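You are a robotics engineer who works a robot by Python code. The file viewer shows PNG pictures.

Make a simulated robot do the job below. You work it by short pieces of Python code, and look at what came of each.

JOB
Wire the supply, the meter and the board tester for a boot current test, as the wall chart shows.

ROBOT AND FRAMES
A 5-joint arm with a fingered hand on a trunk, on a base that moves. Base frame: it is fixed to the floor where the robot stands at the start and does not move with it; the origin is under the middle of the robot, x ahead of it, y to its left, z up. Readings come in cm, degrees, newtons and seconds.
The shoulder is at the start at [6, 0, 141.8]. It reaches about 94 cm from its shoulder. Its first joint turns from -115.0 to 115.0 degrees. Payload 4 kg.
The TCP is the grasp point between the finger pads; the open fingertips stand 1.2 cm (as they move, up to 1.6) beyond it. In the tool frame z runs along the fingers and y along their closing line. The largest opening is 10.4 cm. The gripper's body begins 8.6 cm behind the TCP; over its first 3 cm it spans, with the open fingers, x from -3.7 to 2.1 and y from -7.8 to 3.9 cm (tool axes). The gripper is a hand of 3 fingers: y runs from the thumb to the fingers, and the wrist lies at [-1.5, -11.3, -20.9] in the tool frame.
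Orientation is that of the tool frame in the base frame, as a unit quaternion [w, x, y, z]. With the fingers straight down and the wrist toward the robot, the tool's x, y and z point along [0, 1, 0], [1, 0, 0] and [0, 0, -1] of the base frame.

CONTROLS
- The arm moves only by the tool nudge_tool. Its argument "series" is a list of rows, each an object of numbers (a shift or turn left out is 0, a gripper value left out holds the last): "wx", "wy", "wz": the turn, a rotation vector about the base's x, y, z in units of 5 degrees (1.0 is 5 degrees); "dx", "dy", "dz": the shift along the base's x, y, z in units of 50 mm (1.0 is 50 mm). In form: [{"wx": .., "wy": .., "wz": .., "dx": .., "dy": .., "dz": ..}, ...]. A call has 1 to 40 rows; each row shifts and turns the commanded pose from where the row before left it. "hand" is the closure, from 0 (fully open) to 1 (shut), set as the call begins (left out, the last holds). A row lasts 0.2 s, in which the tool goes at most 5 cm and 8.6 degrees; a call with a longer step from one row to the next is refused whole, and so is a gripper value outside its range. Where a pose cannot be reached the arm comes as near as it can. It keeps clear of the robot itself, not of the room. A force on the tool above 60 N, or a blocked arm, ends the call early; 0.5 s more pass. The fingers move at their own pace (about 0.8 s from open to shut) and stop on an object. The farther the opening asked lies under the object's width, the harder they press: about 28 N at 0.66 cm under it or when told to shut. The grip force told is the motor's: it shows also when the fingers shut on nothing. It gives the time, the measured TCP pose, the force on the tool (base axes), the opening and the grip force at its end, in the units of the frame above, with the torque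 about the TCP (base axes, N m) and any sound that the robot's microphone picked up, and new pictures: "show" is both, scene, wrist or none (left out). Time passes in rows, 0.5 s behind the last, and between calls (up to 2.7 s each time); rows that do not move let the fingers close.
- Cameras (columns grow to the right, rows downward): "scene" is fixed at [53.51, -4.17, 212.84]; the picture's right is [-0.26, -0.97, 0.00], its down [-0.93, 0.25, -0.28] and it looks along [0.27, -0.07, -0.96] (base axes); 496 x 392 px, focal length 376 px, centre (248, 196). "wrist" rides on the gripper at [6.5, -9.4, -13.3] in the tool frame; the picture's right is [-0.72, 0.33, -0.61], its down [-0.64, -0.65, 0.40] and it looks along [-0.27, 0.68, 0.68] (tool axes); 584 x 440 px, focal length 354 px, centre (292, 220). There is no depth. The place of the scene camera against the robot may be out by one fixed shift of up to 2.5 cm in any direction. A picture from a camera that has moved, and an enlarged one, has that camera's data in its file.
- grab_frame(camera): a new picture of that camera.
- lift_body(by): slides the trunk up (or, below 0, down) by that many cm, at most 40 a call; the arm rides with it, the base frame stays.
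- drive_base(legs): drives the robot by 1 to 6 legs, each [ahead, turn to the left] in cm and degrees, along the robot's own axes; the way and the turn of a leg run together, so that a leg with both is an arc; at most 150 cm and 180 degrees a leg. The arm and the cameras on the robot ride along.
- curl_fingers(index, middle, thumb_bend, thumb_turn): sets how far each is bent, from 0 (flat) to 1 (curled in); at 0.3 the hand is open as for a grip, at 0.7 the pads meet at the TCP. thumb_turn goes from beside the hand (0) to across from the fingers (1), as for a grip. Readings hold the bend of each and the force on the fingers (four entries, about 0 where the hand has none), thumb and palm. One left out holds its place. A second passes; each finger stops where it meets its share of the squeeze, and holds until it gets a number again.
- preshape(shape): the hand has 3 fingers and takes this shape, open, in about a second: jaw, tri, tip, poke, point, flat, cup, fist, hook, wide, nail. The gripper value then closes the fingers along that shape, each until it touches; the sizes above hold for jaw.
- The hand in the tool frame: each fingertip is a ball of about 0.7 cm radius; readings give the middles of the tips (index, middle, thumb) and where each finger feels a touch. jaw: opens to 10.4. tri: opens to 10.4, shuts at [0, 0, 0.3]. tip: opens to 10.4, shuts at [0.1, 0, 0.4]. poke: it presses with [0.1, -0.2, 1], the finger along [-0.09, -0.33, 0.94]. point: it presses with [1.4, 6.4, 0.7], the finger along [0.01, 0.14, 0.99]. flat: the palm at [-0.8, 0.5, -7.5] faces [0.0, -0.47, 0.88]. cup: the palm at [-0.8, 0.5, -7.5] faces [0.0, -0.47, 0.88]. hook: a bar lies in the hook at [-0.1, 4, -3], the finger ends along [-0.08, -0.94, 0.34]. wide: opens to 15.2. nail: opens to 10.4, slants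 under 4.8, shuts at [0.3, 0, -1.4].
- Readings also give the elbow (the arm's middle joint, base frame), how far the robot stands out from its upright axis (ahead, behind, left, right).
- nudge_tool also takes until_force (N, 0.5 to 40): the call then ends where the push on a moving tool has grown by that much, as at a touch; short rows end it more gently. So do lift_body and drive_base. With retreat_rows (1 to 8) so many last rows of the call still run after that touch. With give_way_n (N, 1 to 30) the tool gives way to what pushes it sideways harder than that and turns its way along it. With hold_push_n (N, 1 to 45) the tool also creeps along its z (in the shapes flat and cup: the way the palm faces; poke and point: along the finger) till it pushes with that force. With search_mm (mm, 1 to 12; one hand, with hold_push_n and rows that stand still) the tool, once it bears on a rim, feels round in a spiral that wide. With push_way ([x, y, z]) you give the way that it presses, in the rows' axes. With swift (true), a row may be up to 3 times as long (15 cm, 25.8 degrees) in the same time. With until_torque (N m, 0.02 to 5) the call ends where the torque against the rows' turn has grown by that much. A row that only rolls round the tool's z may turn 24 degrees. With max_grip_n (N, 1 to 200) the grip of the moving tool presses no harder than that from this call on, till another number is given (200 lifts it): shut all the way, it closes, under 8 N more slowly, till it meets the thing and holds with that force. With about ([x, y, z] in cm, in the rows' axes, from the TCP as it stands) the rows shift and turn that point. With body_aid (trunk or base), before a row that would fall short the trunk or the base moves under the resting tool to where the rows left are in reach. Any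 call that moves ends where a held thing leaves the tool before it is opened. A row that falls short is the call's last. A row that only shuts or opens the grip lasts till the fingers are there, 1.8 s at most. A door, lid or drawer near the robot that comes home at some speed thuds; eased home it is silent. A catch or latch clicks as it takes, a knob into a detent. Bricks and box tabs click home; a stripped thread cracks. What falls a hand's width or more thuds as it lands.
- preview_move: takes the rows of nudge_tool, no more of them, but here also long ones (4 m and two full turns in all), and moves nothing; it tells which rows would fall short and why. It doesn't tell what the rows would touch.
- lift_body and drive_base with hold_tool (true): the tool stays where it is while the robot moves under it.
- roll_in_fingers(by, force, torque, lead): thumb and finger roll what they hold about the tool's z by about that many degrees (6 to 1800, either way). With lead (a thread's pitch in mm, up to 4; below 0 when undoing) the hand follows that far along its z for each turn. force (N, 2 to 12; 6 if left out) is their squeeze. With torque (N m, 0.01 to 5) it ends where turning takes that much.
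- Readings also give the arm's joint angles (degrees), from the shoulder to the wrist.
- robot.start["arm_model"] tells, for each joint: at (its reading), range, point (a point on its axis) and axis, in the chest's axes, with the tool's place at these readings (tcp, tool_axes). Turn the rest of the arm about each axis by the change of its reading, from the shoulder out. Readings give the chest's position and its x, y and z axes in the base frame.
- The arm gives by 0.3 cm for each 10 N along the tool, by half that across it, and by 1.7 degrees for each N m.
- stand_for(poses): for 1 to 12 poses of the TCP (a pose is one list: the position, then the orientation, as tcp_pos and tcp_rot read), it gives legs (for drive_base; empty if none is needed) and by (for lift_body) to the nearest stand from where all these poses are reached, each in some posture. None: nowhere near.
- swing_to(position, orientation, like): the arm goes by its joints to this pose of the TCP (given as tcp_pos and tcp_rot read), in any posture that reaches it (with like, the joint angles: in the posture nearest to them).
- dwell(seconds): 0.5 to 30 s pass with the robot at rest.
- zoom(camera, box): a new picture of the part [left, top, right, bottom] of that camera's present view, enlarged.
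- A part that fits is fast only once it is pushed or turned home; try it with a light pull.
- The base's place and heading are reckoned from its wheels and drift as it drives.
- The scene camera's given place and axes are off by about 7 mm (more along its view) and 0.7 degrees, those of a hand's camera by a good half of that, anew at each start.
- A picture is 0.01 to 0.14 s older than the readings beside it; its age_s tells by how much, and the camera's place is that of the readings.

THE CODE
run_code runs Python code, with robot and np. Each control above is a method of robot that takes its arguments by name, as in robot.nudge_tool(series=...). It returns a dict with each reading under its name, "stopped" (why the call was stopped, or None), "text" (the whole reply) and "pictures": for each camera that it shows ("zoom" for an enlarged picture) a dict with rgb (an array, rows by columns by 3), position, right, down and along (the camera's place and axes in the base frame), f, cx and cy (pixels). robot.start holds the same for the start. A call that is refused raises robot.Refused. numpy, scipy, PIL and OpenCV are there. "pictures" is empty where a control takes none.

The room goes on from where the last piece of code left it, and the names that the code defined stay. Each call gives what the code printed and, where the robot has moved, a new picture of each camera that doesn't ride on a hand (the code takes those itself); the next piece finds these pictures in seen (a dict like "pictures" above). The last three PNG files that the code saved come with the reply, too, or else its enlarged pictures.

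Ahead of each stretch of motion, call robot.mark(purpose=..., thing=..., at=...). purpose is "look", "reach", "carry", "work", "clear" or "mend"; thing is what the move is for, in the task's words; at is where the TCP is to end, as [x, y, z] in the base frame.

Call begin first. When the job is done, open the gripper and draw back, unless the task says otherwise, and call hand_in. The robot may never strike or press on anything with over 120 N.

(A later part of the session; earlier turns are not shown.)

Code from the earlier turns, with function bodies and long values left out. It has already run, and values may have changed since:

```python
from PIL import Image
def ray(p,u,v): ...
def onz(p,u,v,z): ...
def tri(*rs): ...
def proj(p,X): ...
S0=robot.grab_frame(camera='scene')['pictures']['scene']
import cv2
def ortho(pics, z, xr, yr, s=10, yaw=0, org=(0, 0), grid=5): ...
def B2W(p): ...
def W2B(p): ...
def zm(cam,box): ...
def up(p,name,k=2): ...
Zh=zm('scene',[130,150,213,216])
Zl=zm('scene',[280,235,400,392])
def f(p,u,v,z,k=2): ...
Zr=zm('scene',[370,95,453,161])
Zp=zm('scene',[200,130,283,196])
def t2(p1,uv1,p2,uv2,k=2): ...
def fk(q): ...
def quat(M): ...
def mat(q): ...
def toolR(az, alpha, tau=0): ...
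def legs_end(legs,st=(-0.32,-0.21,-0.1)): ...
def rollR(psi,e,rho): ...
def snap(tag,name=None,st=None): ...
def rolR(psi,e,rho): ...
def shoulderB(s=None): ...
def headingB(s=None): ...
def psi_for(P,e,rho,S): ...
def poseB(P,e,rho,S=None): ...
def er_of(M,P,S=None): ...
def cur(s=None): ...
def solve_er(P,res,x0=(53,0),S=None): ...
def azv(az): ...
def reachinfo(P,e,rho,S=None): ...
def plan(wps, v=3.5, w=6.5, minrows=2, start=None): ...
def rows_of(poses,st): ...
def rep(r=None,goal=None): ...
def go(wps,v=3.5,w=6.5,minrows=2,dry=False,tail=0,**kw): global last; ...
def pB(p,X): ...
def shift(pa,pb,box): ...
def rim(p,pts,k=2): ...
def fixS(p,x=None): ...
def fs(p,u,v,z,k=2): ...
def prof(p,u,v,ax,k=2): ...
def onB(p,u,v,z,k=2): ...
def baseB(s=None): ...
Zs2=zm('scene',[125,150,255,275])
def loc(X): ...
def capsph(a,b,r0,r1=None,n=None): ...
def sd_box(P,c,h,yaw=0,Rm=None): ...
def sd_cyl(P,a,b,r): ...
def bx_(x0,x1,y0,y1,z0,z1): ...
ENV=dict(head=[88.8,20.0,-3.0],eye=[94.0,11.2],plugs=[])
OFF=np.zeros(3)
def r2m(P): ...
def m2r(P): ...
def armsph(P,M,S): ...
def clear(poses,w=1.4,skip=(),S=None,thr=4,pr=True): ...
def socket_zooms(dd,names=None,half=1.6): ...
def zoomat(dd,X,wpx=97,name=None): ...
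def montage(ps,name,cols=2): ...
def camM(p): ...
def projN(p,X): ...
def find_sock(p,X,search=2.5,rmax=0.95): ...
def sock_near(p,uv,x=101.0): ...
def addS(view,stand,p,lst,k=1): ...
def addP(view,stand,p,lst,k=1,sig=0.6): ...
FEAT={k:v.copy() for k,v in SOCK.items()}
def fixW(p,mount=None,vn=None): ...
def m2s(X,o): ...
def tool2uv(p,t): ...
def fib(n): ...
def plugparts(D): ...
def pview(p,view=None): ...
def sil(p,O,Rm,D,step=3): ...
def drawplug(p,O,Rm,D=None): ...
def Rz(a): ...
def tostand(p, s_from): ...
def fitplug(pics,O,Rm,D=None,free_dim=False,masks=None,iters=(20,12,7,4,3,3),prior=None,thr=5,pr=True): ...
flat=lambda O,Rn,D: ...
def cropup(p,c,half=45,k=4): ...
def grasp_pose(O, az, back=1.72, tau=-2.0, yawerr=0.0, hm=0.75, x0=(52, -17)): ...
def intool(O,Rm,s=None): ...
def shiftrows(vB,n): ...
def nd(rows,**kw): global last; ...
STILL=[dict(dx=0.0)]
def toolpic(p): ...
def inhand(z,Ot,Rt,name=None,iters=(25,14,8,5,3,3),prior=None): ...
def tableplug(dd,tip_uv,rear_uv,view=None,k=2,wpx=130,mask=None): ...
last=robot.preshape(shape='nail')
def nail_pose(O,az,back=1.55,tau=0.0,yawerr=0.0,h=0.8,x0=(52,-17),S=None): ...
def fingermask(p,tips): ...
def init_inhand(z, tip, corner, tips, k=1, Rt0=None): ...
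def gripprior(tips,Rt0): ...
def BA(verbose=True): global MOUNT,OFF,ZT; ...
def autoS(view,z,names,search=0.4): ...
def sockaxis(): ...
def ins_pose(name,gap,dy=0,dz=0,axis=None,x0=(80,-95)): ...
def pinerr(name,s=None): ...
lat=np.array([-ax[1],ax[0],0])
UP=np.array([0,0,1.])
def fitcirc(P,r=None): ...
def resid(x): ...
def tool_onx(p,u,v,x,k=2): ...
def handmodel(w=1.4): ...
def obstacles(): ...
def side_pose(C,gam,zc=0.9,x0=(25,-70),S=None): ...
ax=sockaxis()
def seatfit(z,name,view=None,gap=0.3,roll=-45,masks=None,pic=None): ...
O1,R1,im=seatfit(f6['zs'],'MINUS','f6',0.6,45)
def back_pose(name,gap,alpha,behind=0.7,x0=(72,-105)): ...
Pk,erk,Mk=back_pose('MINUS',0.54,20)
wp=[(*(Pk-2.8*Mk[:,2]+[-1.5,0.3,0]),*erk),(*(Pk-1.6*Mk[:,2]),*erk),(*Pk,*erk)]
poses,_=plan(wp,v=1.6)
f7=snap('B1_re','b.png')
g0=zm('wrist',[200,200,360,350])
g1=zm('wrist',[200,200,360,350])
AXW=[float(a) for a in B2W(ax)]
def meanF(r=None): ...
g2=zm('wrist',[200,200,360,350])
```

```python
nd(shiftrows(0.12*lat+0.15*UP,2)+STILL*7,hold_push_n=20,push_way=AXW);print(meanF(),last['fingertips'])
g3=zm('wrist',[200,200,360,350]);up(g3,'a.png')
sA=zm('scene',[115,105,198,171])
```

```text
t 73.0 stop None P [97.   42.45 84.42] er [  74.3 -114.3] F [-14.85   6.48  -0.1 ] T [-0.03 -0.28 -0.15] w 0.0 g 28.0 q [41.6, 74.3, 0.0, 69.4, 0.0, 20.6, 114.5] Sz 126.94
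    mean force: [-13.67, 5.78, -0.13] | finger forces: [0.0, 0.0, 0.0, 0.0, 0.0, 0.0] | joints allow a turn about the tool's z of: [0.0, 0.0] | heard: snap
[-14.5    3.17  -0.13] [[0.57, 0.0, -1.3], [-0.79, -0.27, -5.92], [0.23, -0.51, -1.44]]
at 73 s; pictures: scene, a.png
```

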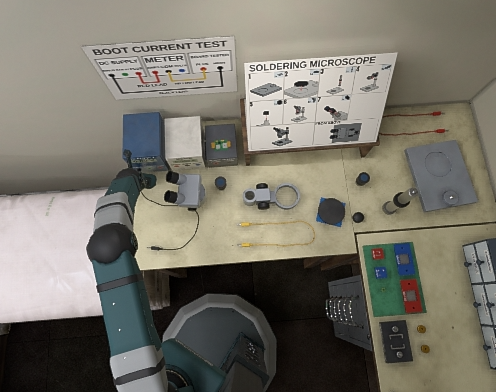

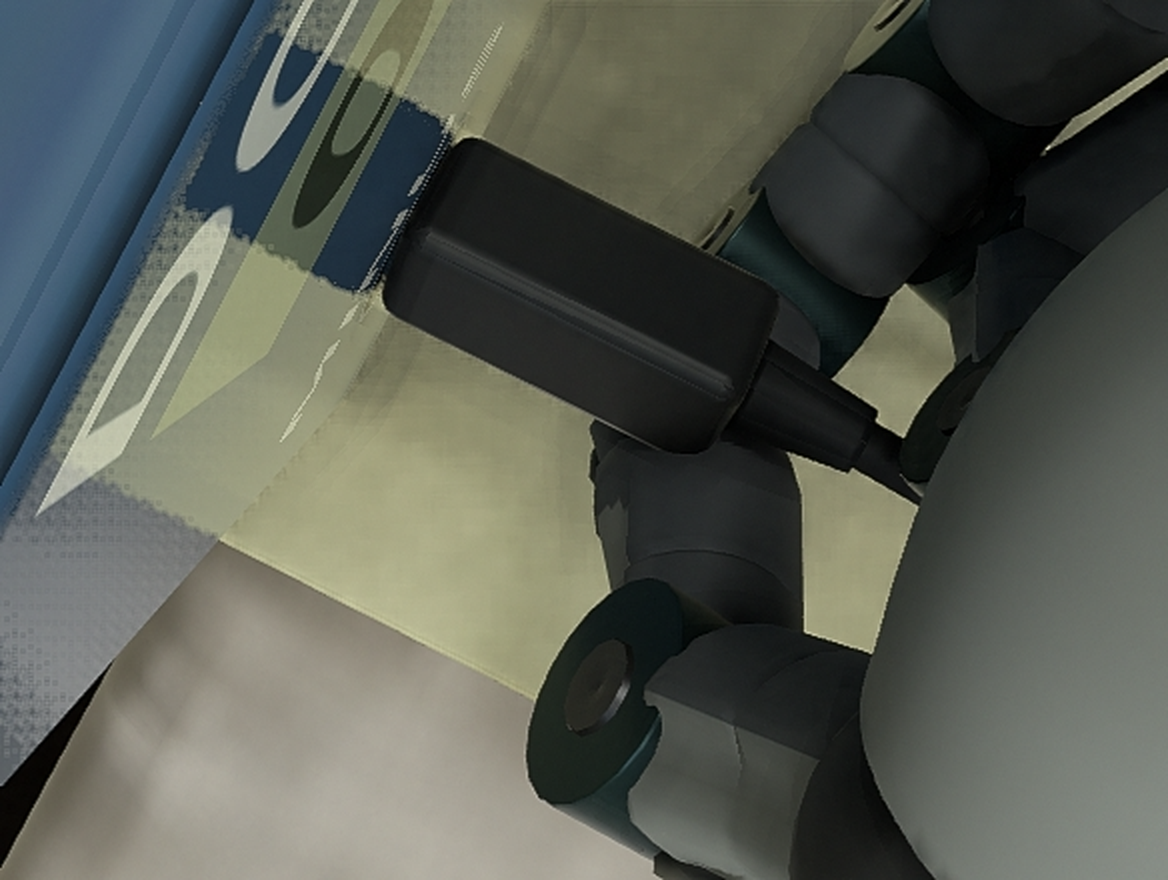

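```python
robot.mark(purpose='clear',thing='black plug in supply MINUS',at=list(B2W([84,40,90])))
nd(shiftrows(-1.3*ax,3))
nd(STILL*1,hand=0.76)
P,M=cur();er0=er_of(M,P)
wp=[(*(P-2.2*M[:,2]),*er0),(*(P-2.8*M[:,2]+[-3,1,1]),*er0),(84,39.5,90.5,55,-95)]
poses,_=plan(wp,v=2.2);clear(poses,2.4)
go(wp,v=2.2)
f8=snap('B1_done2','a.png');f8['zs']=zoomat(f8,m2r(FEAT['MINUS'])-[1.5,0,0],130)
zz=zoomat(f8,m2r(FEAT['PLUS']),200);autoS('f8',zz,['EARTH','PLUS'],0.5);zz=zoomat(f8,m2r(FEAT['AMPS']+[0,-2,0]),150);autoS('f8',zz,['AMPS'],0.5);BA(False)
O1,R1,im=seatfit(f8['zs'],'MINUS','f8',0.05,43);montage([im,zz],'b.png')
up(zm('scene',[115,140,255,275]),'c.png')
```

```text
t 74.7 stop None P [96.49 42.33 84.74] er [  74.2 -114.5] F [-0.24  2.4  -0.1 ] T [ 0.01 -0.02 -0.01] w 0.0 g 18.5 q [41.5, 72.6, 0.0, 72.4, 0.0, 19.1, 114.5] Sz 127.01
    finger forces: [0.1, 0.0, 0.0, 0.0, 0.0, 0.0] | joints allow a turn about the tool's z of: [0.0, 0.0]
t 76.8 stop None P [96.5  42.31 84.74] er [  74.2 -114.5] F [-0.61 -0.01  0.2 ] T [0.01 0.01 0.01] w 2.47 g 0.0 q [41.5, 72.7, 0.0, 72.2, 0.0, 19.2, 114.5] Sz 127.02
    mean force: [-0.24, 0.88, 0.18] | finger forces: [0.0, 0.0, 0.0, 0.1, 0.0, 0.0] | joints allow a turn about the tool's z of: [0.0, 0.0]
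clear {'table': (2.1, 'index', 0), 'supply': (2.8, 'thumb', 0), 'head': (2.6, 'body', 8)} n 10
t 79.2 stop None P [83.89 39.71 90.42] er [ 54.9 -95.2] F [-0.44 -0.9   0.5 ] T [0.03 0.02 0.04] w 2.42 g 0.2 q [42.3, 54.9, 0.0, 117.7, 0.0, -27.7, 95.1] Sz 127.02
   err [-0.11  0.21 -0.08] [ 0.03 -0.07  0.08]
    finger forces: [0.0, 0.0, 0.0, 0.0, 0.0, 0.1] | joints allow a turn about the tool's z of: [10.0, -10.0]
f8 EARTH [200.5  327.46] 720 [ 0.   -0.01]
f8 PLUS [303.33 227.57] 634 [-0.01 -0.01]
f8 AMPS [233.8  129.58] 540 [-0.03 -0.  ]
fit n 101 med 0.14 inl 1.0 sd [0.03 0.   0.01 0.72 0.74 0.39]
MINUS gap 0.04 O [99.72 41.05 86.17] ypr [ 1.44 -1.25 34.62]
at 79 s; pictures: scene, a.png, b.png, c.png
```

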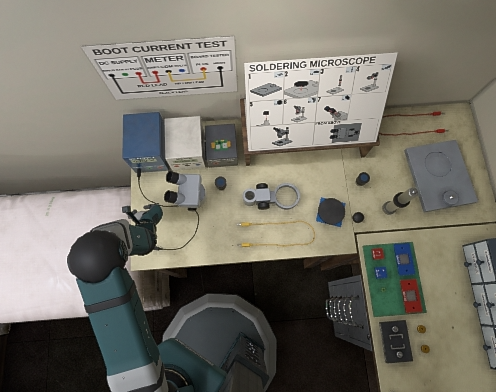

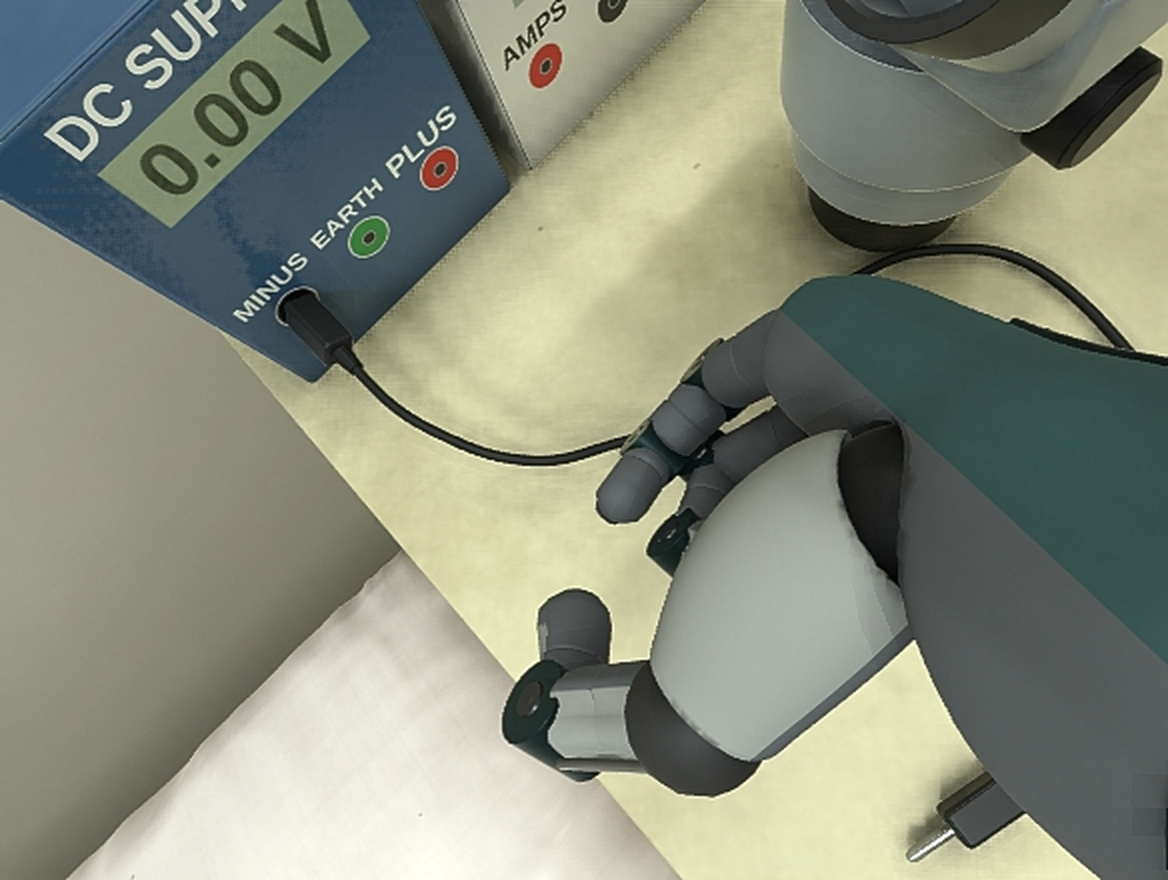

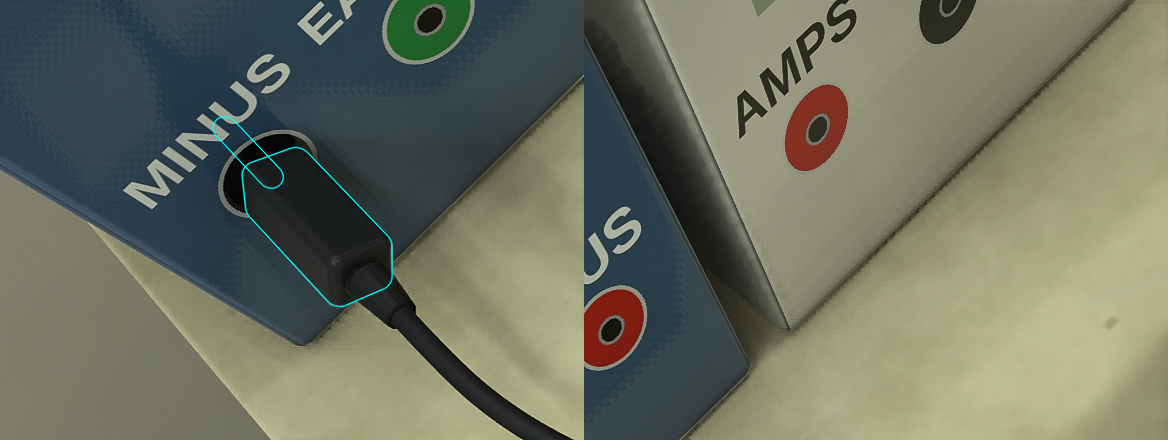

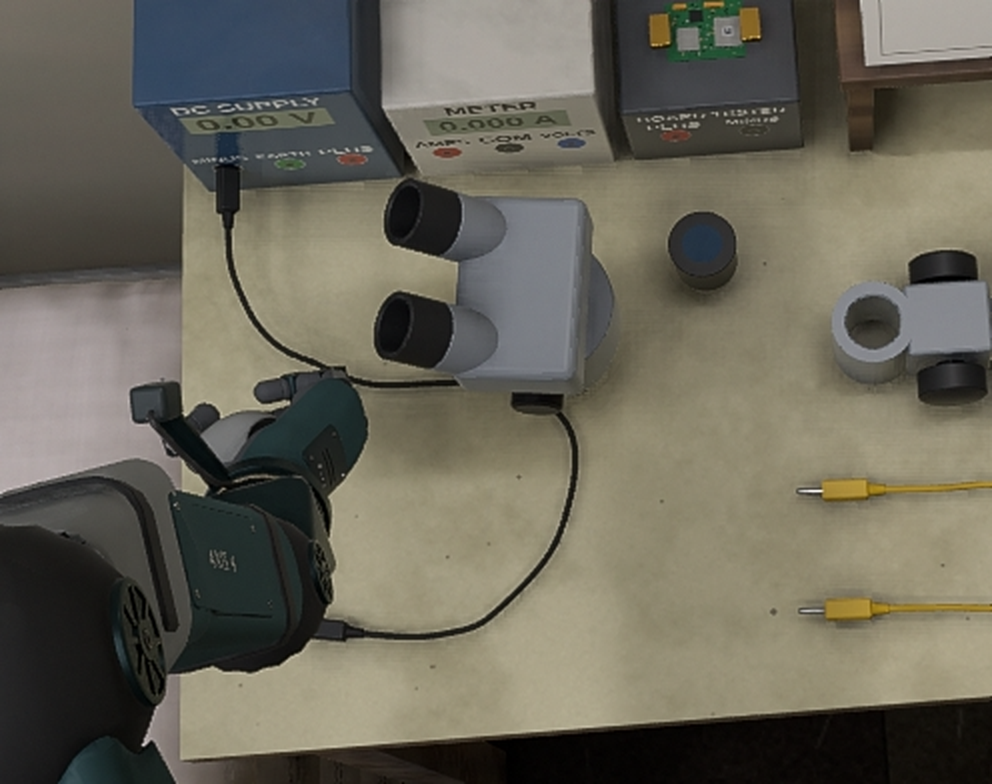

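```python
ENV['plugs']=[39.8]
FEAT['COM']=FEAT['AMPS']+(FEAT['VOLTS']-FEAT['AMPS'])/2
def test_ins(name,gaps,S,alpha=13,dy=0,dz=0,w=0.8,thr=3.5):
    ax=sockaxis();a=np.radians(alpha);pt=np.array([np.cos(a),0,np.sin(a)]);tip=np.array([0.25,-0.2,-1.3])+pt*3.5;out=[]
    for g in gaps:
        T=m2r(FEAT[name])-g*ax+[0,dy,dz];P=T.copy()
        for i in range(3):
            er,_=solve_er(P,lambda M:M@pt-ax,(80,-110),S);M=poseB(P,*er,S);P=T-M@tip
        print(name,g,end=' ');clear([(P,M)],w,S=S,thr=thr,skip=('table',))
old=list(ENV['head']);S_R=np.array([42,0,127.])
ENV['eye']=[91.3,14.75]
for hd in ([83.5,36.3,13],[82,36.5,13]):
    ENV['head']=hd;print(hd);test_ins('PLUS',[0.5,3,6],S_R)
ENV['plugs']=[39.8,32.2];test_ins('AMPS',[-1.5,0.5,6],S_R)
ENV['plugs']=[39.8,32.2,26.4];test_ins('COM',[-1.5,0.5,3],S_R);test_ins('COM',[6],S_R,dz=2);test_ins('TP',[-1.5,0.5,3,6],S_R)
ENV['plugs']=[39.8,32.2,26.4,22.6,12.4];test_ins('TM',[-1.5,0.5,3,6],shoulderB())
ENV['head']=old;ENV['plugs']=[39.8];ENV['eye']=[93.05,11.15]
SHAPE='tip'
PS,erS,MS,hz=side_pose([87.93,21.15,85.9],15,1.1);Ppre=PS-6.0*hz+[0,0,0.3]
wp=[(77,33,91,30,-86),(76.5,21,88,*erS),(*Ppre,*erS)]
poses,_=plan(wp,v=3);clear(poses,9.5);poses,_=plan([(*PS,*erS)],start=poses[-1],v=1.5);clear(poses,9.5);print(Ppre)
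go(wp,v=3,dry=True);
```

```text
[83.5, 36.3, 13]
PLUS 0.5 clear {'supply': (3.1, 'index', 0), 'meter': (3.1, 'index', 0)} n 1
PLUS 3 clear {'head': (2.9, 'thumb', 0)} n 1
PLUS 6 clear {'head': (1.0, 'thumb', 0), 'knob': (1.8, 'thumb', 0), 'lowcyl': (3.0, 'thumb', 0)} n 1
[82, 36.5, 13]
PLUS 0.5 clear {'supply': (3.1, 'index', 0), 'meter': (3.1, 'index', 0)} n 1
PLUS 3 clear {} n 1
PLUS 6 clear {'head': (1.9, 'thumb', 0), 'knob': (3.0, 'thumb', 0)} n 1
AMPS -1.5 clear {'supply': (2.0, 'thumb', 0), 'meter': (1.1, 'index', 0), 'eye': (2.8, 'body', 0), 'plug32.2': (3.0, 'thumb', 0)} n 1
AMPS 0.5 clear {'meter': (3.1, 'index', 0), 'eye': (2.2, 'body', 0), 'plug32.2': (3.0, 'thumb', 0)} n 1
AMPS 6 clear {'eye': (2.2, 'body', 0)} n 1
COM -1.5 clear {'meter': (1.1, 'index', 0), 'tester': (1.5, 'index', 0), 'eye': (1.0, 'body', 0), 'plug26.4': (1.2, 'thumb', 0)} n 1
COM 0.5 clear {'meter': (3.1, 'index', 0), 'tester': (3.4, 'index', 0), 'eye': (0.2, 'body', 0), 'plug26.4': (1.2, 'thumb', 0)} n 1
COM 3 clear {'eye': (-0.5, 'middle', 0), 'plug26.4': (2.5, 'thumb', 0)} n 1
COM 6 clear {'eye': (0.3, 'index', 0)} n 1
TP -1.5 clear {'meter': (2.1, 'thumb', 0), 'tester': (1.1, 'index', 0), 'holder': (2.0, 'body', 0)} n 1
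TP 0.5 clear {'tester': (3.1, 'index', 0), 'holder': (1.8, 'body', 0), 'eye': (2.2, 'middle', 0)} n 1
TP 3 clear {'holder': (1.8, 'body', 0), 'eye': (0.0, 'thumb', 0)} n 1
TP 6 clear {'holder': (1.8, 'body', 0), 'eye': (-1.2, 'thumb', 0)} n 1
TM -1.5 clear {'tester': (1.1, 'index', 0), 'shelf': (1.9, 'index', 0), 'legL': (1.9, 'index', 0), 'holder': (1.3, 'middle', 0), 'plug12.4': (1.7, 'thumb', 0)} n 1
TM 0.5 clear {'tester': (3.1, 'index', 0), 'holder': (-0.5, 'middle', 0), 'plug12.4': (1.7, 'thumb', 0)} n 1
TM 3 clear {'holder': (-1.0, 'middle', 0), 'eye': (2.8, 'thumb', 0), 'plug12.4': (2.9, 'thumb', 0)} n 1
TM 6 clear {'holder': (-1.6, 'index', 0), 'eye': (2.3, 'thumb', 0)} n 1
clear {'table': (2.6, 'wrist', 12), 'head': (2.9, 'index', 7), 'knob': (2.0, 'index', 7), 'lowcyl': (3.6, 'index', 7)} n 13
clear {'table': (2.2, 'wrist', 5), 'eye': (1.9, 'index', 6), 'head': (0.5, 'index', 6), 'foot': (1.1, 'middle', 6), 'knob': (0.8, 'thenar', 6), 'lowcyl': (0.2, 'middle', 6)} n 7
[81.71 17.69 86.19]
13 every row is in reach
fingertips at the last pose, as now bent (base frame): [[82.8, 0.0, 86.7], [78.9, 1.5, 86.5], [81.8, 3.8, 86.7]]
at 79 s; pictures: scene
```

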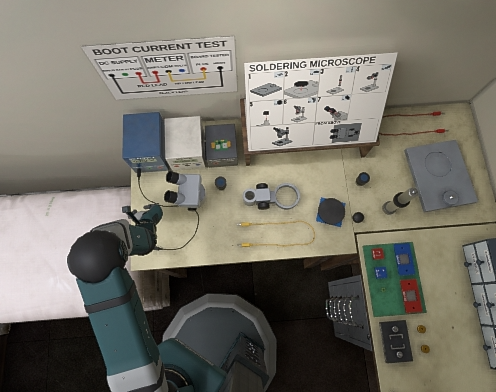

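```python
robot.mark(purpose='reach',thing='microscope head, to slide it off the sockets',at=list(B2W(PS)))
go(wp,v=3,hand=0.06);print(last['fingertips'])
h1=snap('preSlide','a.png')
im=cv2.resize(h1['pic']['rgb'],None,fx=2,fy=2,interpolation=cv2.INTER_CUBIC)
def drawcirc(im,p,c,r,col=(255,0,0),k=2):
    th=np.linspace(0,2*np.pi,60);uv=projN(p,np.array(c)+r*np.c_[np.cos(th),np.sin(th),0*th])*k;cv2.polylines(im,[uv.astype(np.int32)],False,col,1)
for z,r in ((82,2.9),(85.3,3.7),(87.4,3.7),(88.3,4.25)): drawcirc(im,pview(h1['pic']),(87.93,21.15,z),r)
Image.fromarray(im).save('a.png')
```

```text
t 82.3 stop None P [81.72 17.48 86.19] er [ 12.2 -80.9] F [ 0.21 -0.06  0.4 ] T [0.01 0.   0.03] w 9.52 g 0.0 q [67.5, 86.9, 0.0, 111.4, 0.0, -96.2, 80.9] Sz 127.02
   err [ 0.   -0.21 -0.  ] [ 0.14  0.27 -0.19]
    finger forces: [0.0, 0.0, 0.0, 0.0, 0.0, 0.1] | joints allow a turn about the tool's z of: [0.0, 0.0]
[[0.03, 5.54, 0.22], [-0.82, -0.33, -4.69], [0.08, -5.63, 0.22]]
at 82 s; pictures: scene, a.png
```

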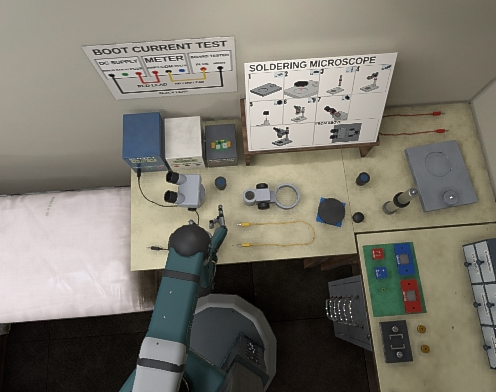

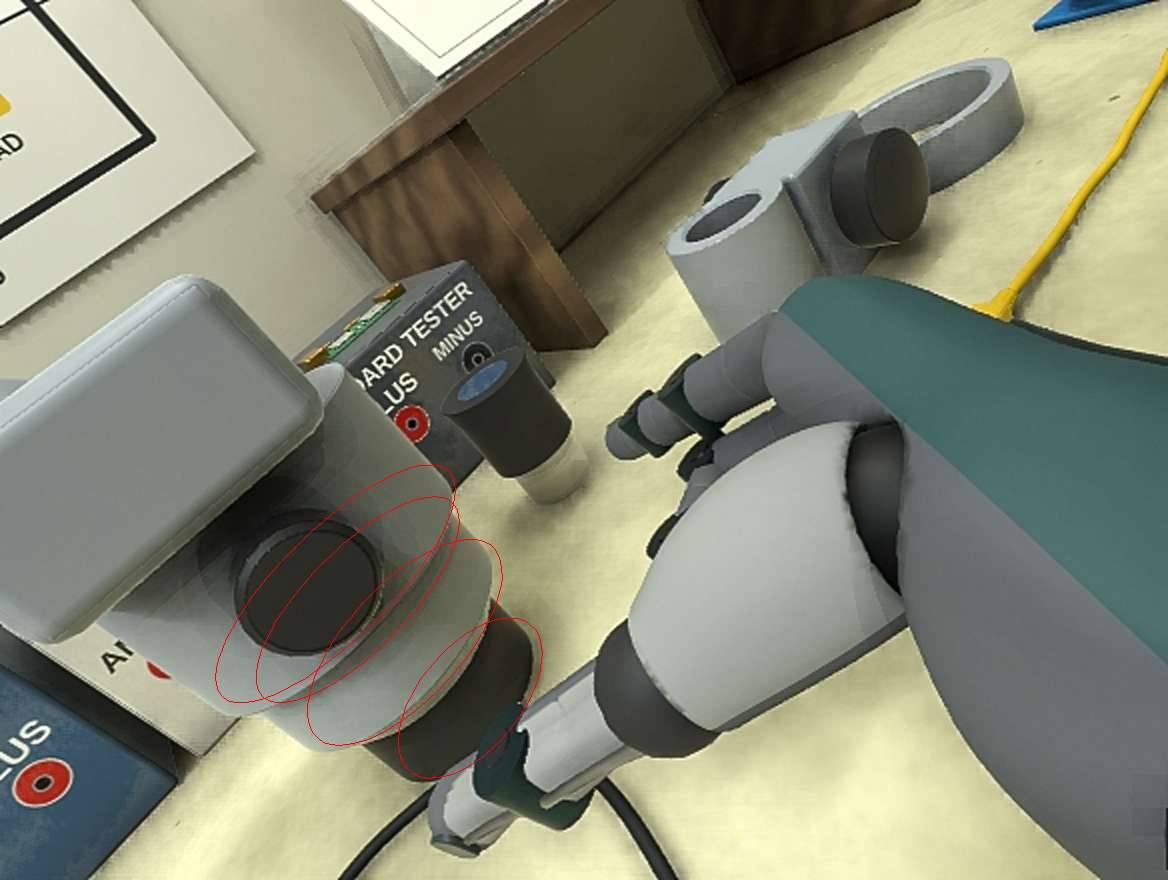

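```python
zz=zoomat(h1,m2r(FEAT['TP']),97);autoS('h1',zz,['TP'],0.5);zz=zoomat(h1,m2r(FEAT['PLUS']),97);autoS('h1',zz,['PLUS'],0.5);BA(False)
ph=pview(h1['pic'],'h1')
def tS(pS,uvS,pW,uvW,kS=2,kW=2):
    o,dv=ray(pW,uvW[0]/kW,uvW[1]/kW);o2=B2W(r2m(W2B(o)));dv=Rz(-OFF[2])@dv
    x,e=tri(ray(fixS(pS),uvS[0]/kS,uvS[1]/kS),(o2,dv));return W2B(x).round(2),e
print('holder post ring top',tS(Zs2,(872,284),ph,(724,218)),'knob face',tS(Zs2,(955,362),ph,(897,185)),'shelf corner',tS(Zp,(530,287),ph,(313,199)),'leg',tS(Zp,(548,428),ph,(597,347)))
HC=np.array([87.85,21.4,85.9])
PS,erS,MS,hz=side_pose(HC,15,1.1)
go([(*PS,*erS)],v=1.2,until_force=2.5)
h2=snap('atSlide','a.png')
```

```text
h1 TP [325.37 223.14] 844 [-0.05 -0.09]
h1 PLUS [129.81 202.27] 988 [ 0.   -0.11]
holder post ring top (array([87.56,  1.27, 87.41]), [0.03, 0.03]) knob face (array([83.37, -3.05, 85.03]), [0.07, 0.07]) shelf corner (array([100.63,   5.47,  96.14]), [3.41, 3.41]) leg (array([100.32,   1.68,  81.98]), [0.09, 0.09])
t 85.6 stop stopped in row 8: the force on the tool changed by as much as was asked; the commanded pose now lies on the row's line, as far along as the tool got P [86.7 20.8 85.9] er [ 11.8 -80.9] F [ 0.15 -0.79  0.1 ] T [ 0.   -0.02 -0.01] w 9.52 g 0.1 q [62.8, 86.5, 0.0, 104.4, 0.0, -89.1, 80.9] Sz 127.02
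   err [-0.18 -0.05  0.01] [ 0.08 -0.16  0.11]
    finger forces: [0.0, 0.5, 0.1, 0.1, 0.0, 0.0] | touch: [-, [-0.76, 0.31, -2.4], -] | joints allow a turn about the tool's z of: [0.0, 0.0] | stopped in row 8: the force on the tool changed by as much as was asked; the commanded pose now lies on the row's line, as far along as the tool got
at 86 s; pictures: scene, a.png
```

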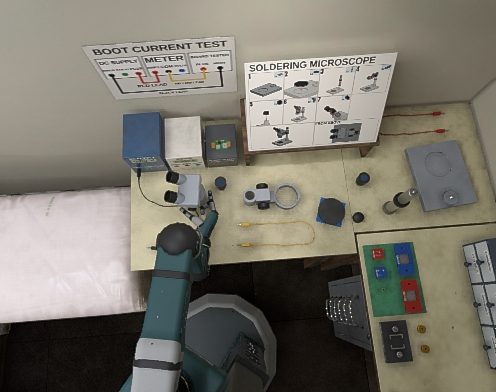

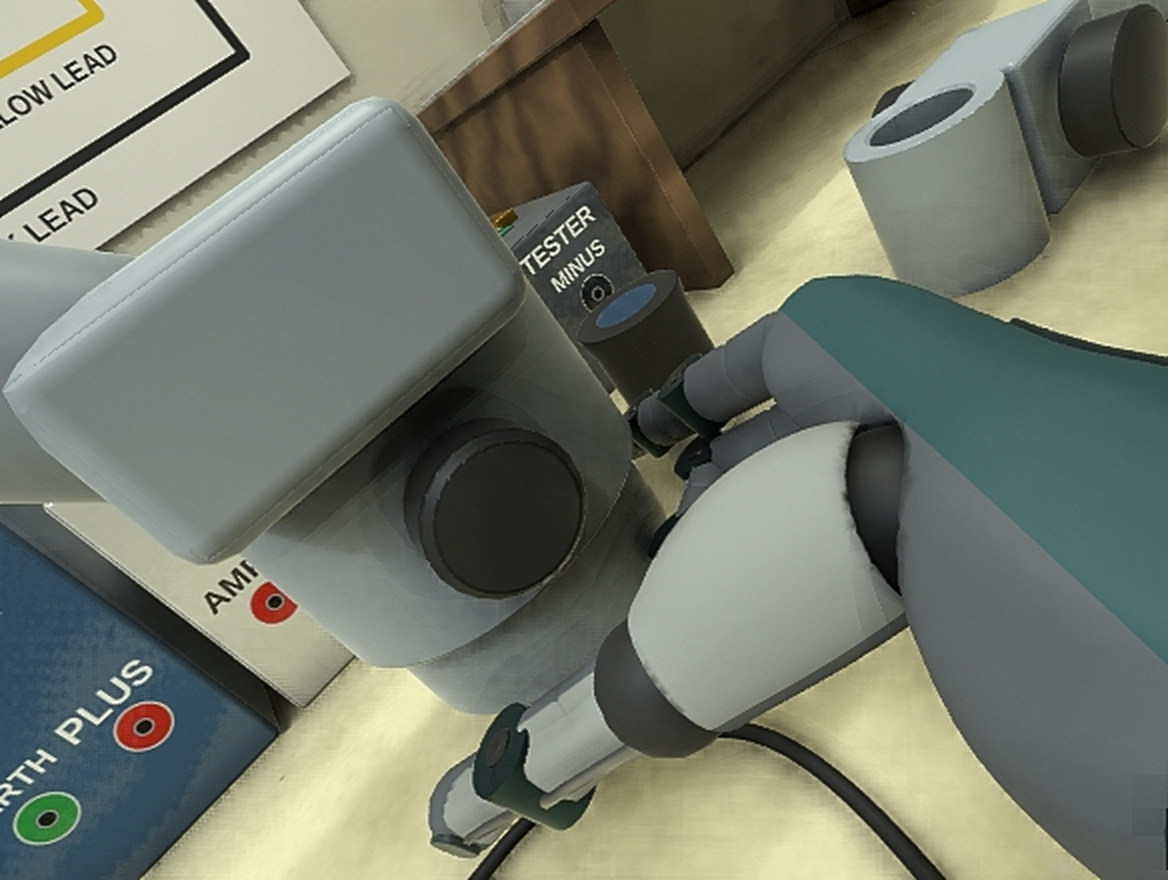

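```python
nd(STILL*5,hand=0.37,max_grip_n=14);print(last['fingertips'])
h3=snap('gripSlide','a.png');print(shift(h2['pic'],h3['pic'],(120,120,270,260)))
```

```text
t 87.5 stop None P [86.7  20.74 85.85] er [ 11.7 -80.8] F [-1.   -2.83  0.9 ] T [-0.01  0.02 -0.01] w 7.24 g 14.1 q [62.9, 86.5, 0.0, 104.4, 0.0, -89.2, 80.9] Sz 127.06
    mean force: [-1.75, -1.95, 0.32] | finger forces: [12.5, 0.0, 0.1, 0.1, 10.8, 0.1] | touch: [[0.05, 3.82, 0.42], -, [0.03, -3.53, 0.53]] | joints allow a turn about the tool's z of: [0.0, 0.0]
[[-0.05, 4.22, 0.43], [-0.89, -0.32, -5.79], [0.02, -4.12, 0.3]]
(array([-1.67,  1.25], dtype=float32), 0.9979607848693622)
at 88 s; pictures: scene, a.png
```

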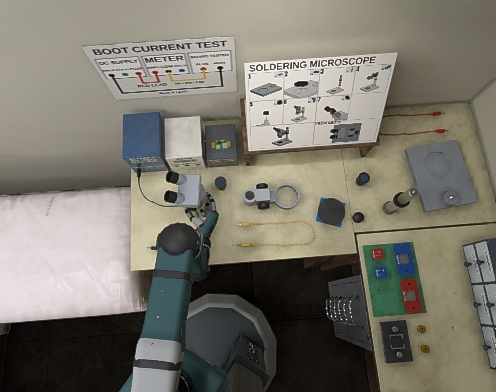

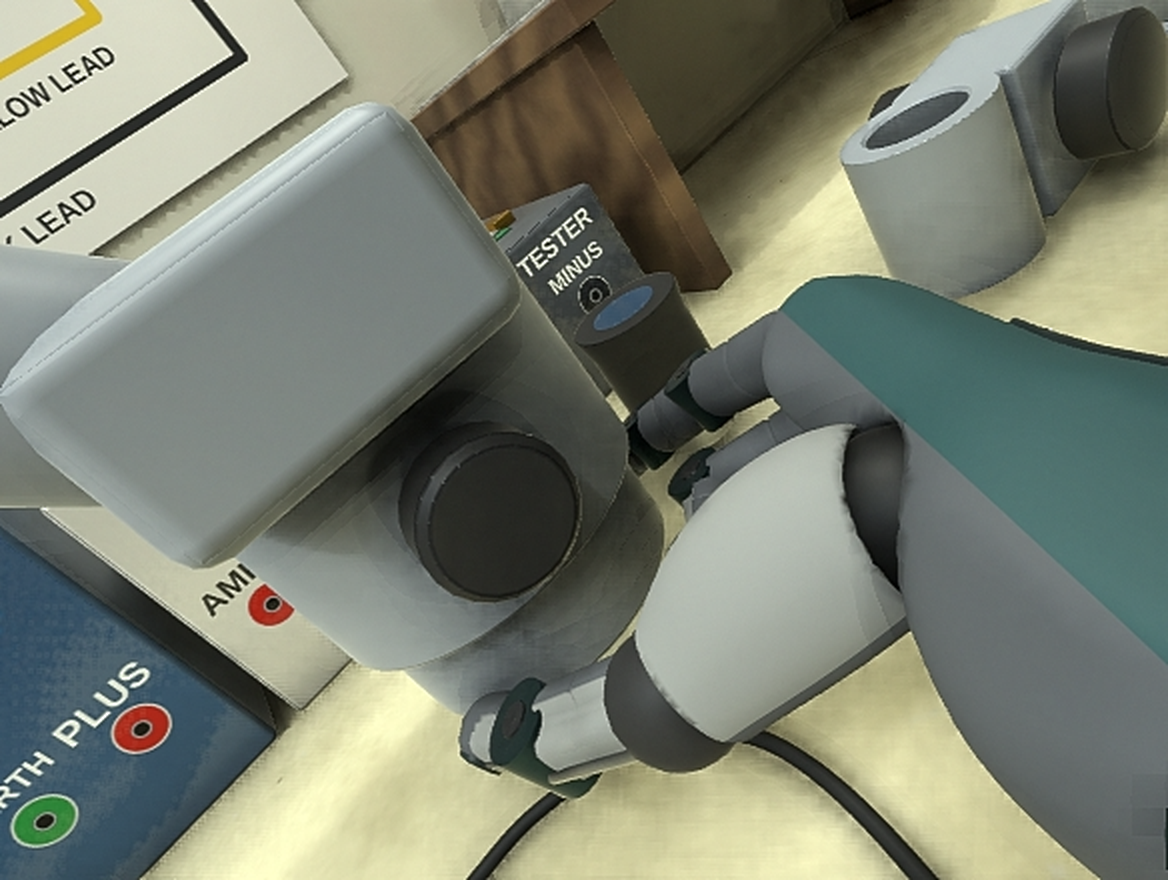

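```python
P,M=cur();erS=er_of(M,P);hc_t=M.T@(np.array([87.85,21.45,85.9])-P)
def tcp_for_head(xy):
    C=np.r_[xy,85.9];Pq=C.copy()
    for i in range(3): Pq=C-poseB(Pq,*erS)@hc_t
    return Pq
PE=tcp_for_head([82.0,37.2])
robot.mark(purpose='carry',thing='microscope head, slid aside to the left',at=list(B2W(PE)))
go([(*tcp_for_head([87.2,24.5]),*erS)],v=0.8);print(last['fingertips'])
h4=snap('slide1','a.png');print(shift(h3['pic'],h4['pic'],(120,120,250,260)),shift(h3['pic'],h4['pic'],(200,210,300,310)))
```

```text
t 89.0 stop None P [86.14 23.82 85.84] er [ 11.4 -80.9] F [ 1.25 -3.43  0.1 ] T [-0.02 -0.01 -0.11] w 7.2 g 14.2 q [59.9, 86.7, 0.0, 105.5, 0.0, -90.6, 80.9] Sz 127.06
   err [ 0.04  0.09 -0.01] [ 0.06 -0.25 -0.14]
    finger forces: [12.4, 0.0, 0.0, 0.0, 8.8, 0.0] | touch: [[0.0, 3.75, 0.51], -, [0.14, -3.55, 0.5]] | joints allow a turn about the tool's z of: [0.0, 0.0]
[[-0.05, 4.22, 0.43], [-0.84, -0.15, -5.92], [-0.02, -4.0, 0.32]]
(array([-2.29, -0.73], dtype=float32), 0.9868299788010282) (array([-2.59, -1.51], dtype=float32), 0.9949173087985826)
at 89 s; pictures: scene, a.png
```

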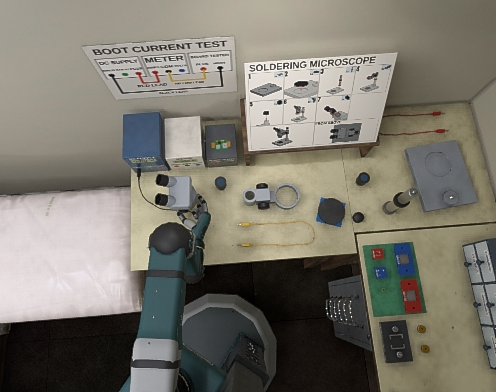

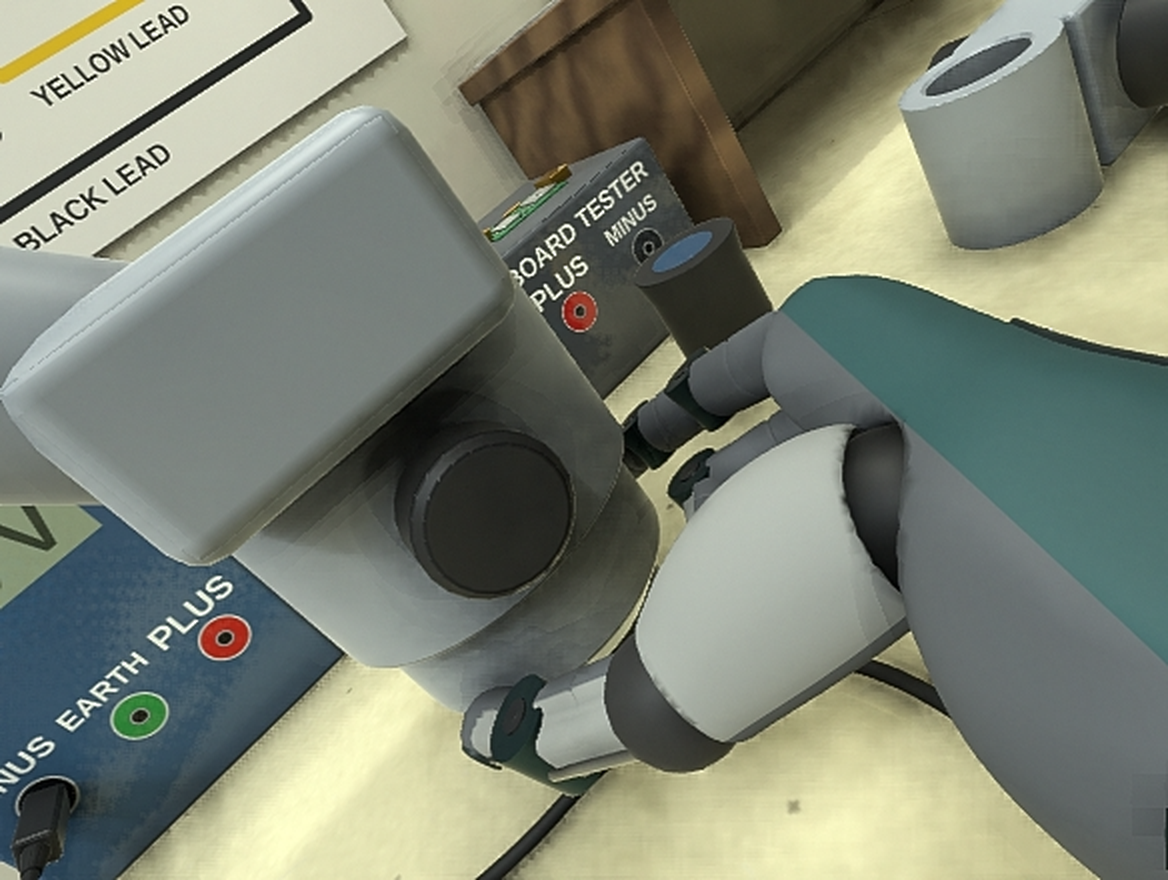

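```python
hc_t=hc_t+[0,0,0.15];PE=tcp_for_head([82.0,37.2])
go([(*tcp_for_head([85.0,31.0]),*erS),(*PE,*erS)],v=0.9,until_force=9);print(last['fingertips'])
h5=snap('slide2','a.png');print(shift(h3['pic'],h5['pic'],(120,120,250,260)))
up(zm('scene',[115,140,255,275]),'c.png')
```

```text
t 94.8 stop stopped in row 16: the held thing left the tool; the commanded pose is now the measured one P [81.58 35.13 85.81] er [ 11.8 -80.7] F [-1.69 -0.21  0.  ] T [-0.01  0.03  0.01] w 7.13 g 4.7 q [47.2, 87.5, 0.0, 110.6, 0.0, -96.3, 80.8] Sz 127.06
   err [ 0.57 -0.96 -0.08] [-0.06  0.15 -1.29]
    finger forces: [0.8, 0.0, 0.0, 0.1, 1.1, 0.1] | touch: [[0.11, 3.2, 0.81], -, [0.09, -3.22, 0.68]] | joints allow a turn about the tool's z of: [0.0, 0.0] | stopped in row 16: the held thing left the tool; the commanded pose is now the measured one
[[-0.05, 3.57, 0.41], [-0.86, -0.37, -5.21], [0.05, -3.74, 0.29]]
(array([-29.89,  15.8 ], dtype=float32), 0.9491922117448374)
at 95 s; pictures: scene, a.png, c.png
```

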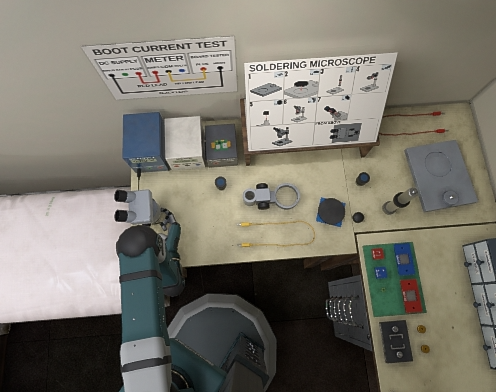

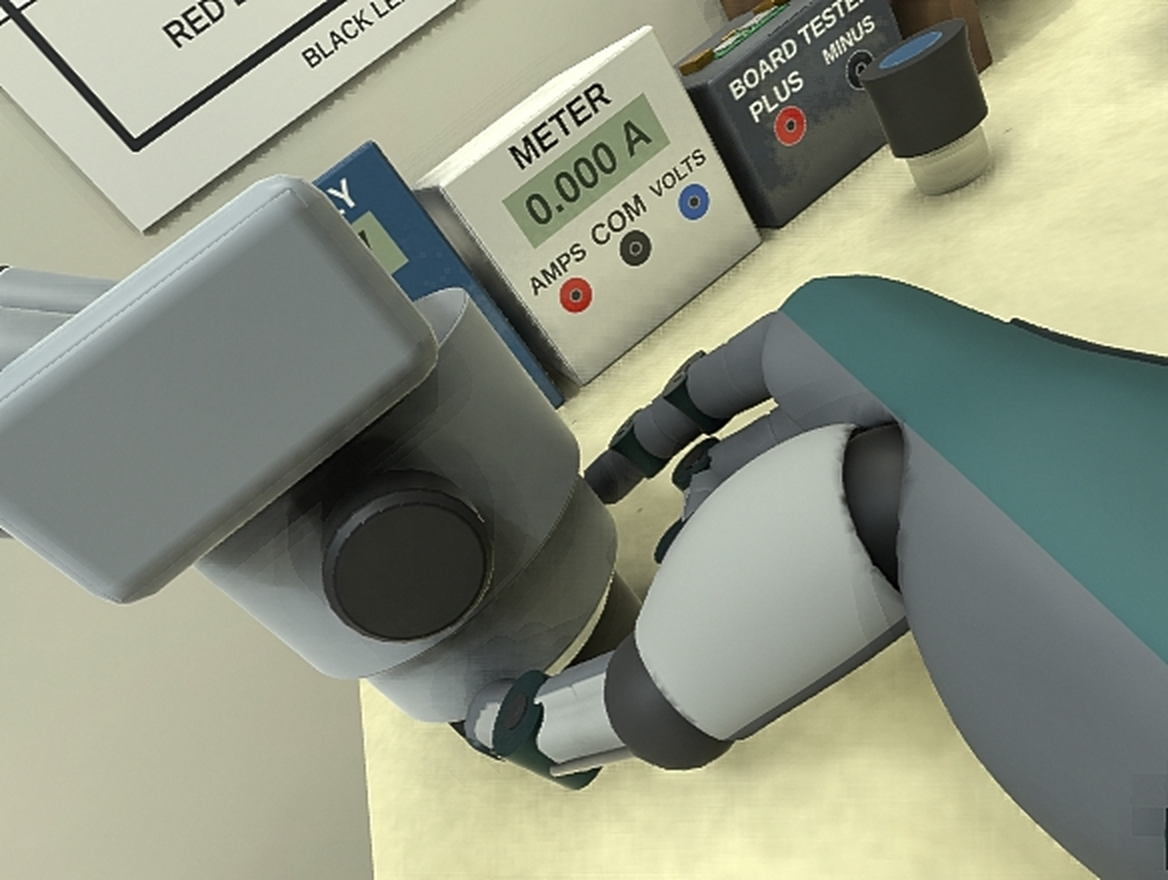

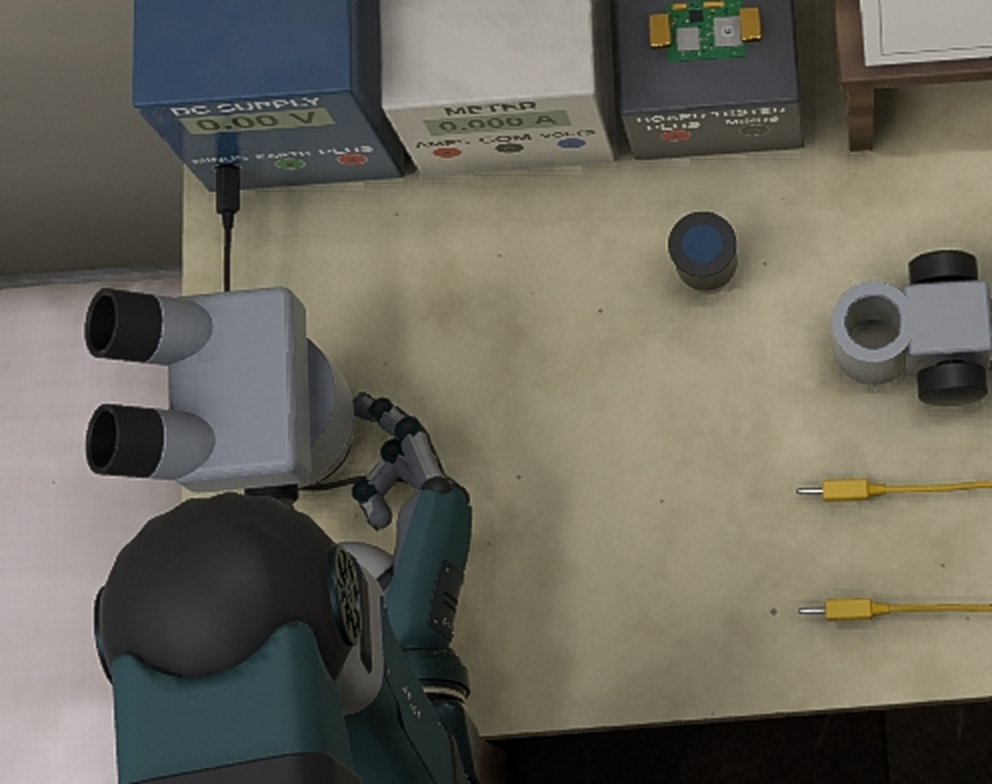

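```python
zz=zoomat(h5,m2r(FEAT['COM']),130);autoS('h5',zz,['AMPS','COM','VOLTS'],0.5);zz=zoomat(h5,m2r(FEAT['TP']),97);autoS('h5',zz,['TP'],0.5);BA()
Zq=zm('scene',[115,140,255,275])
FR=fs(Zq,291,291,96.5);NR=fs(Zq,295,466,96.5);print(FR,NR)
def headpose(NR,FR):
    a=np.degrees(np.arctan2(*(FR-NR)[1::-1]));c=(NR+FR)/2+2.57*azv(a+90);return [round(c[0],2),round(c[1],2),round(a,1)]
print('orig',headpose(fs(Zh,632,652,96.5),fs(Zh,634,295,96.5)),'before',headpose(fs(Zs2,547,345,96.5),fs(Zs2,560,155,96.5)),'now',headpose(NR,FR))
ENV['head']=headpose(NR,FR)
for n,uv in dict(Btip=(936,422),Bfront=(891,425),Bback=(802,430),Atip=(890,216),plateBL=(411,660),plateBLtop=(437,635),wall=(600,130)).items(): print(n,fs(Zr,*uv,82.6))
Zpl=zm('scene',[380,130,490,217]);Zpo=zm('scene',[350,160,433,226]);up(Zpl,'a.png');up(Zpo,'b.png')
print('leg1',fs(Zl,319,165,0),fs(Zl,315,125,0),'leg2',fs(Zl,404,176,0),'cab',fs(Zl,437,236,0),fs(Zl,472,505,0),'handle',fs(Zl,423,350,8),fs(Zl,541,365,58),'edge',fs(S0,131,270,82,1),fs(S0,356,253,82,1),fs(S0,380,392,82,1))
```

```text
h5 AMPS [161.46 338.81] 544 [ 0.14 -0.01]
h5 COM [295.48 232.88] 624 [ 0.15 -0.04]
h5 VOLTS [426.85 128.75] 471 [ 0.15 -0.01]
h5 TP [289.98 229.8 ] 904 [ 0.18 -0.01]
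rms 0.32 bad []
mount [ 0.26 -0.3  -0.33  0.35  0.14  0.19] sd [0.05 0.05 0.05 0.07 0.07 0.09]
stand [-0.48  1.07  0.86]
{'AMPS': [99.99, 27.65, 86.15], 'COM': [100.07, 23.85, 86.15], 'EARTH': [99.84, 37.25, 86.15], 'MINUS': [99.77, 41.04, 86.15], 'PLUS': [99.91, 33.45, 86.15], 'TM': [100.35, 8.86, 86.15], 'TP': [100.26, 13.66, 86.15], 'VOLTS': [100.14, 20.06, 86.15]} table z 81.97
max view noise [0.05 0.06 0.04 0.07 0.15 0.11]
[89.11 33.4  96.5 ] [79.23 33.24 96.5 ]
orig [np.float64(88.55), np.float64(25.35), np.float64(-2.0)] before [np.float64(88.34), np.float64(20.18), np.float64(-6.1)] now [np.float64(84.13), np.float64(35.89), np.float64(1.0)]
Btip [108.61 -75.34  82.6 ]
Bfront [108.61 -73.9   82.6 ]
Bback [108.65 -71.04  82.6 ]
Atip [115.86 -75.47  82.6 ]
plateBL [101.83 -57.2   82.6 ]
plateBLtop [102.6  -58.17  82.6 ]
wall [119.6  -66.79  82.6 ]
leg1 [ 68.29 -28.33   0.  ] [ 72.71 -28.4    0.  ] leg2 [ 66.38 -37.61   0.  ] cab [ 59.64 -40.39   0.  ] [ 31.72 -40.36   0.  ] handle [ 47.96 -35.66   8.  ] [ 47.15 -34.77  58.  ] edge [65.86 43.43 82.  ] [ 65.78 -33.67  82.  ] [ 22.25 -34.48  82.  ]
at 99 s; pictures: a.png, b.png
```

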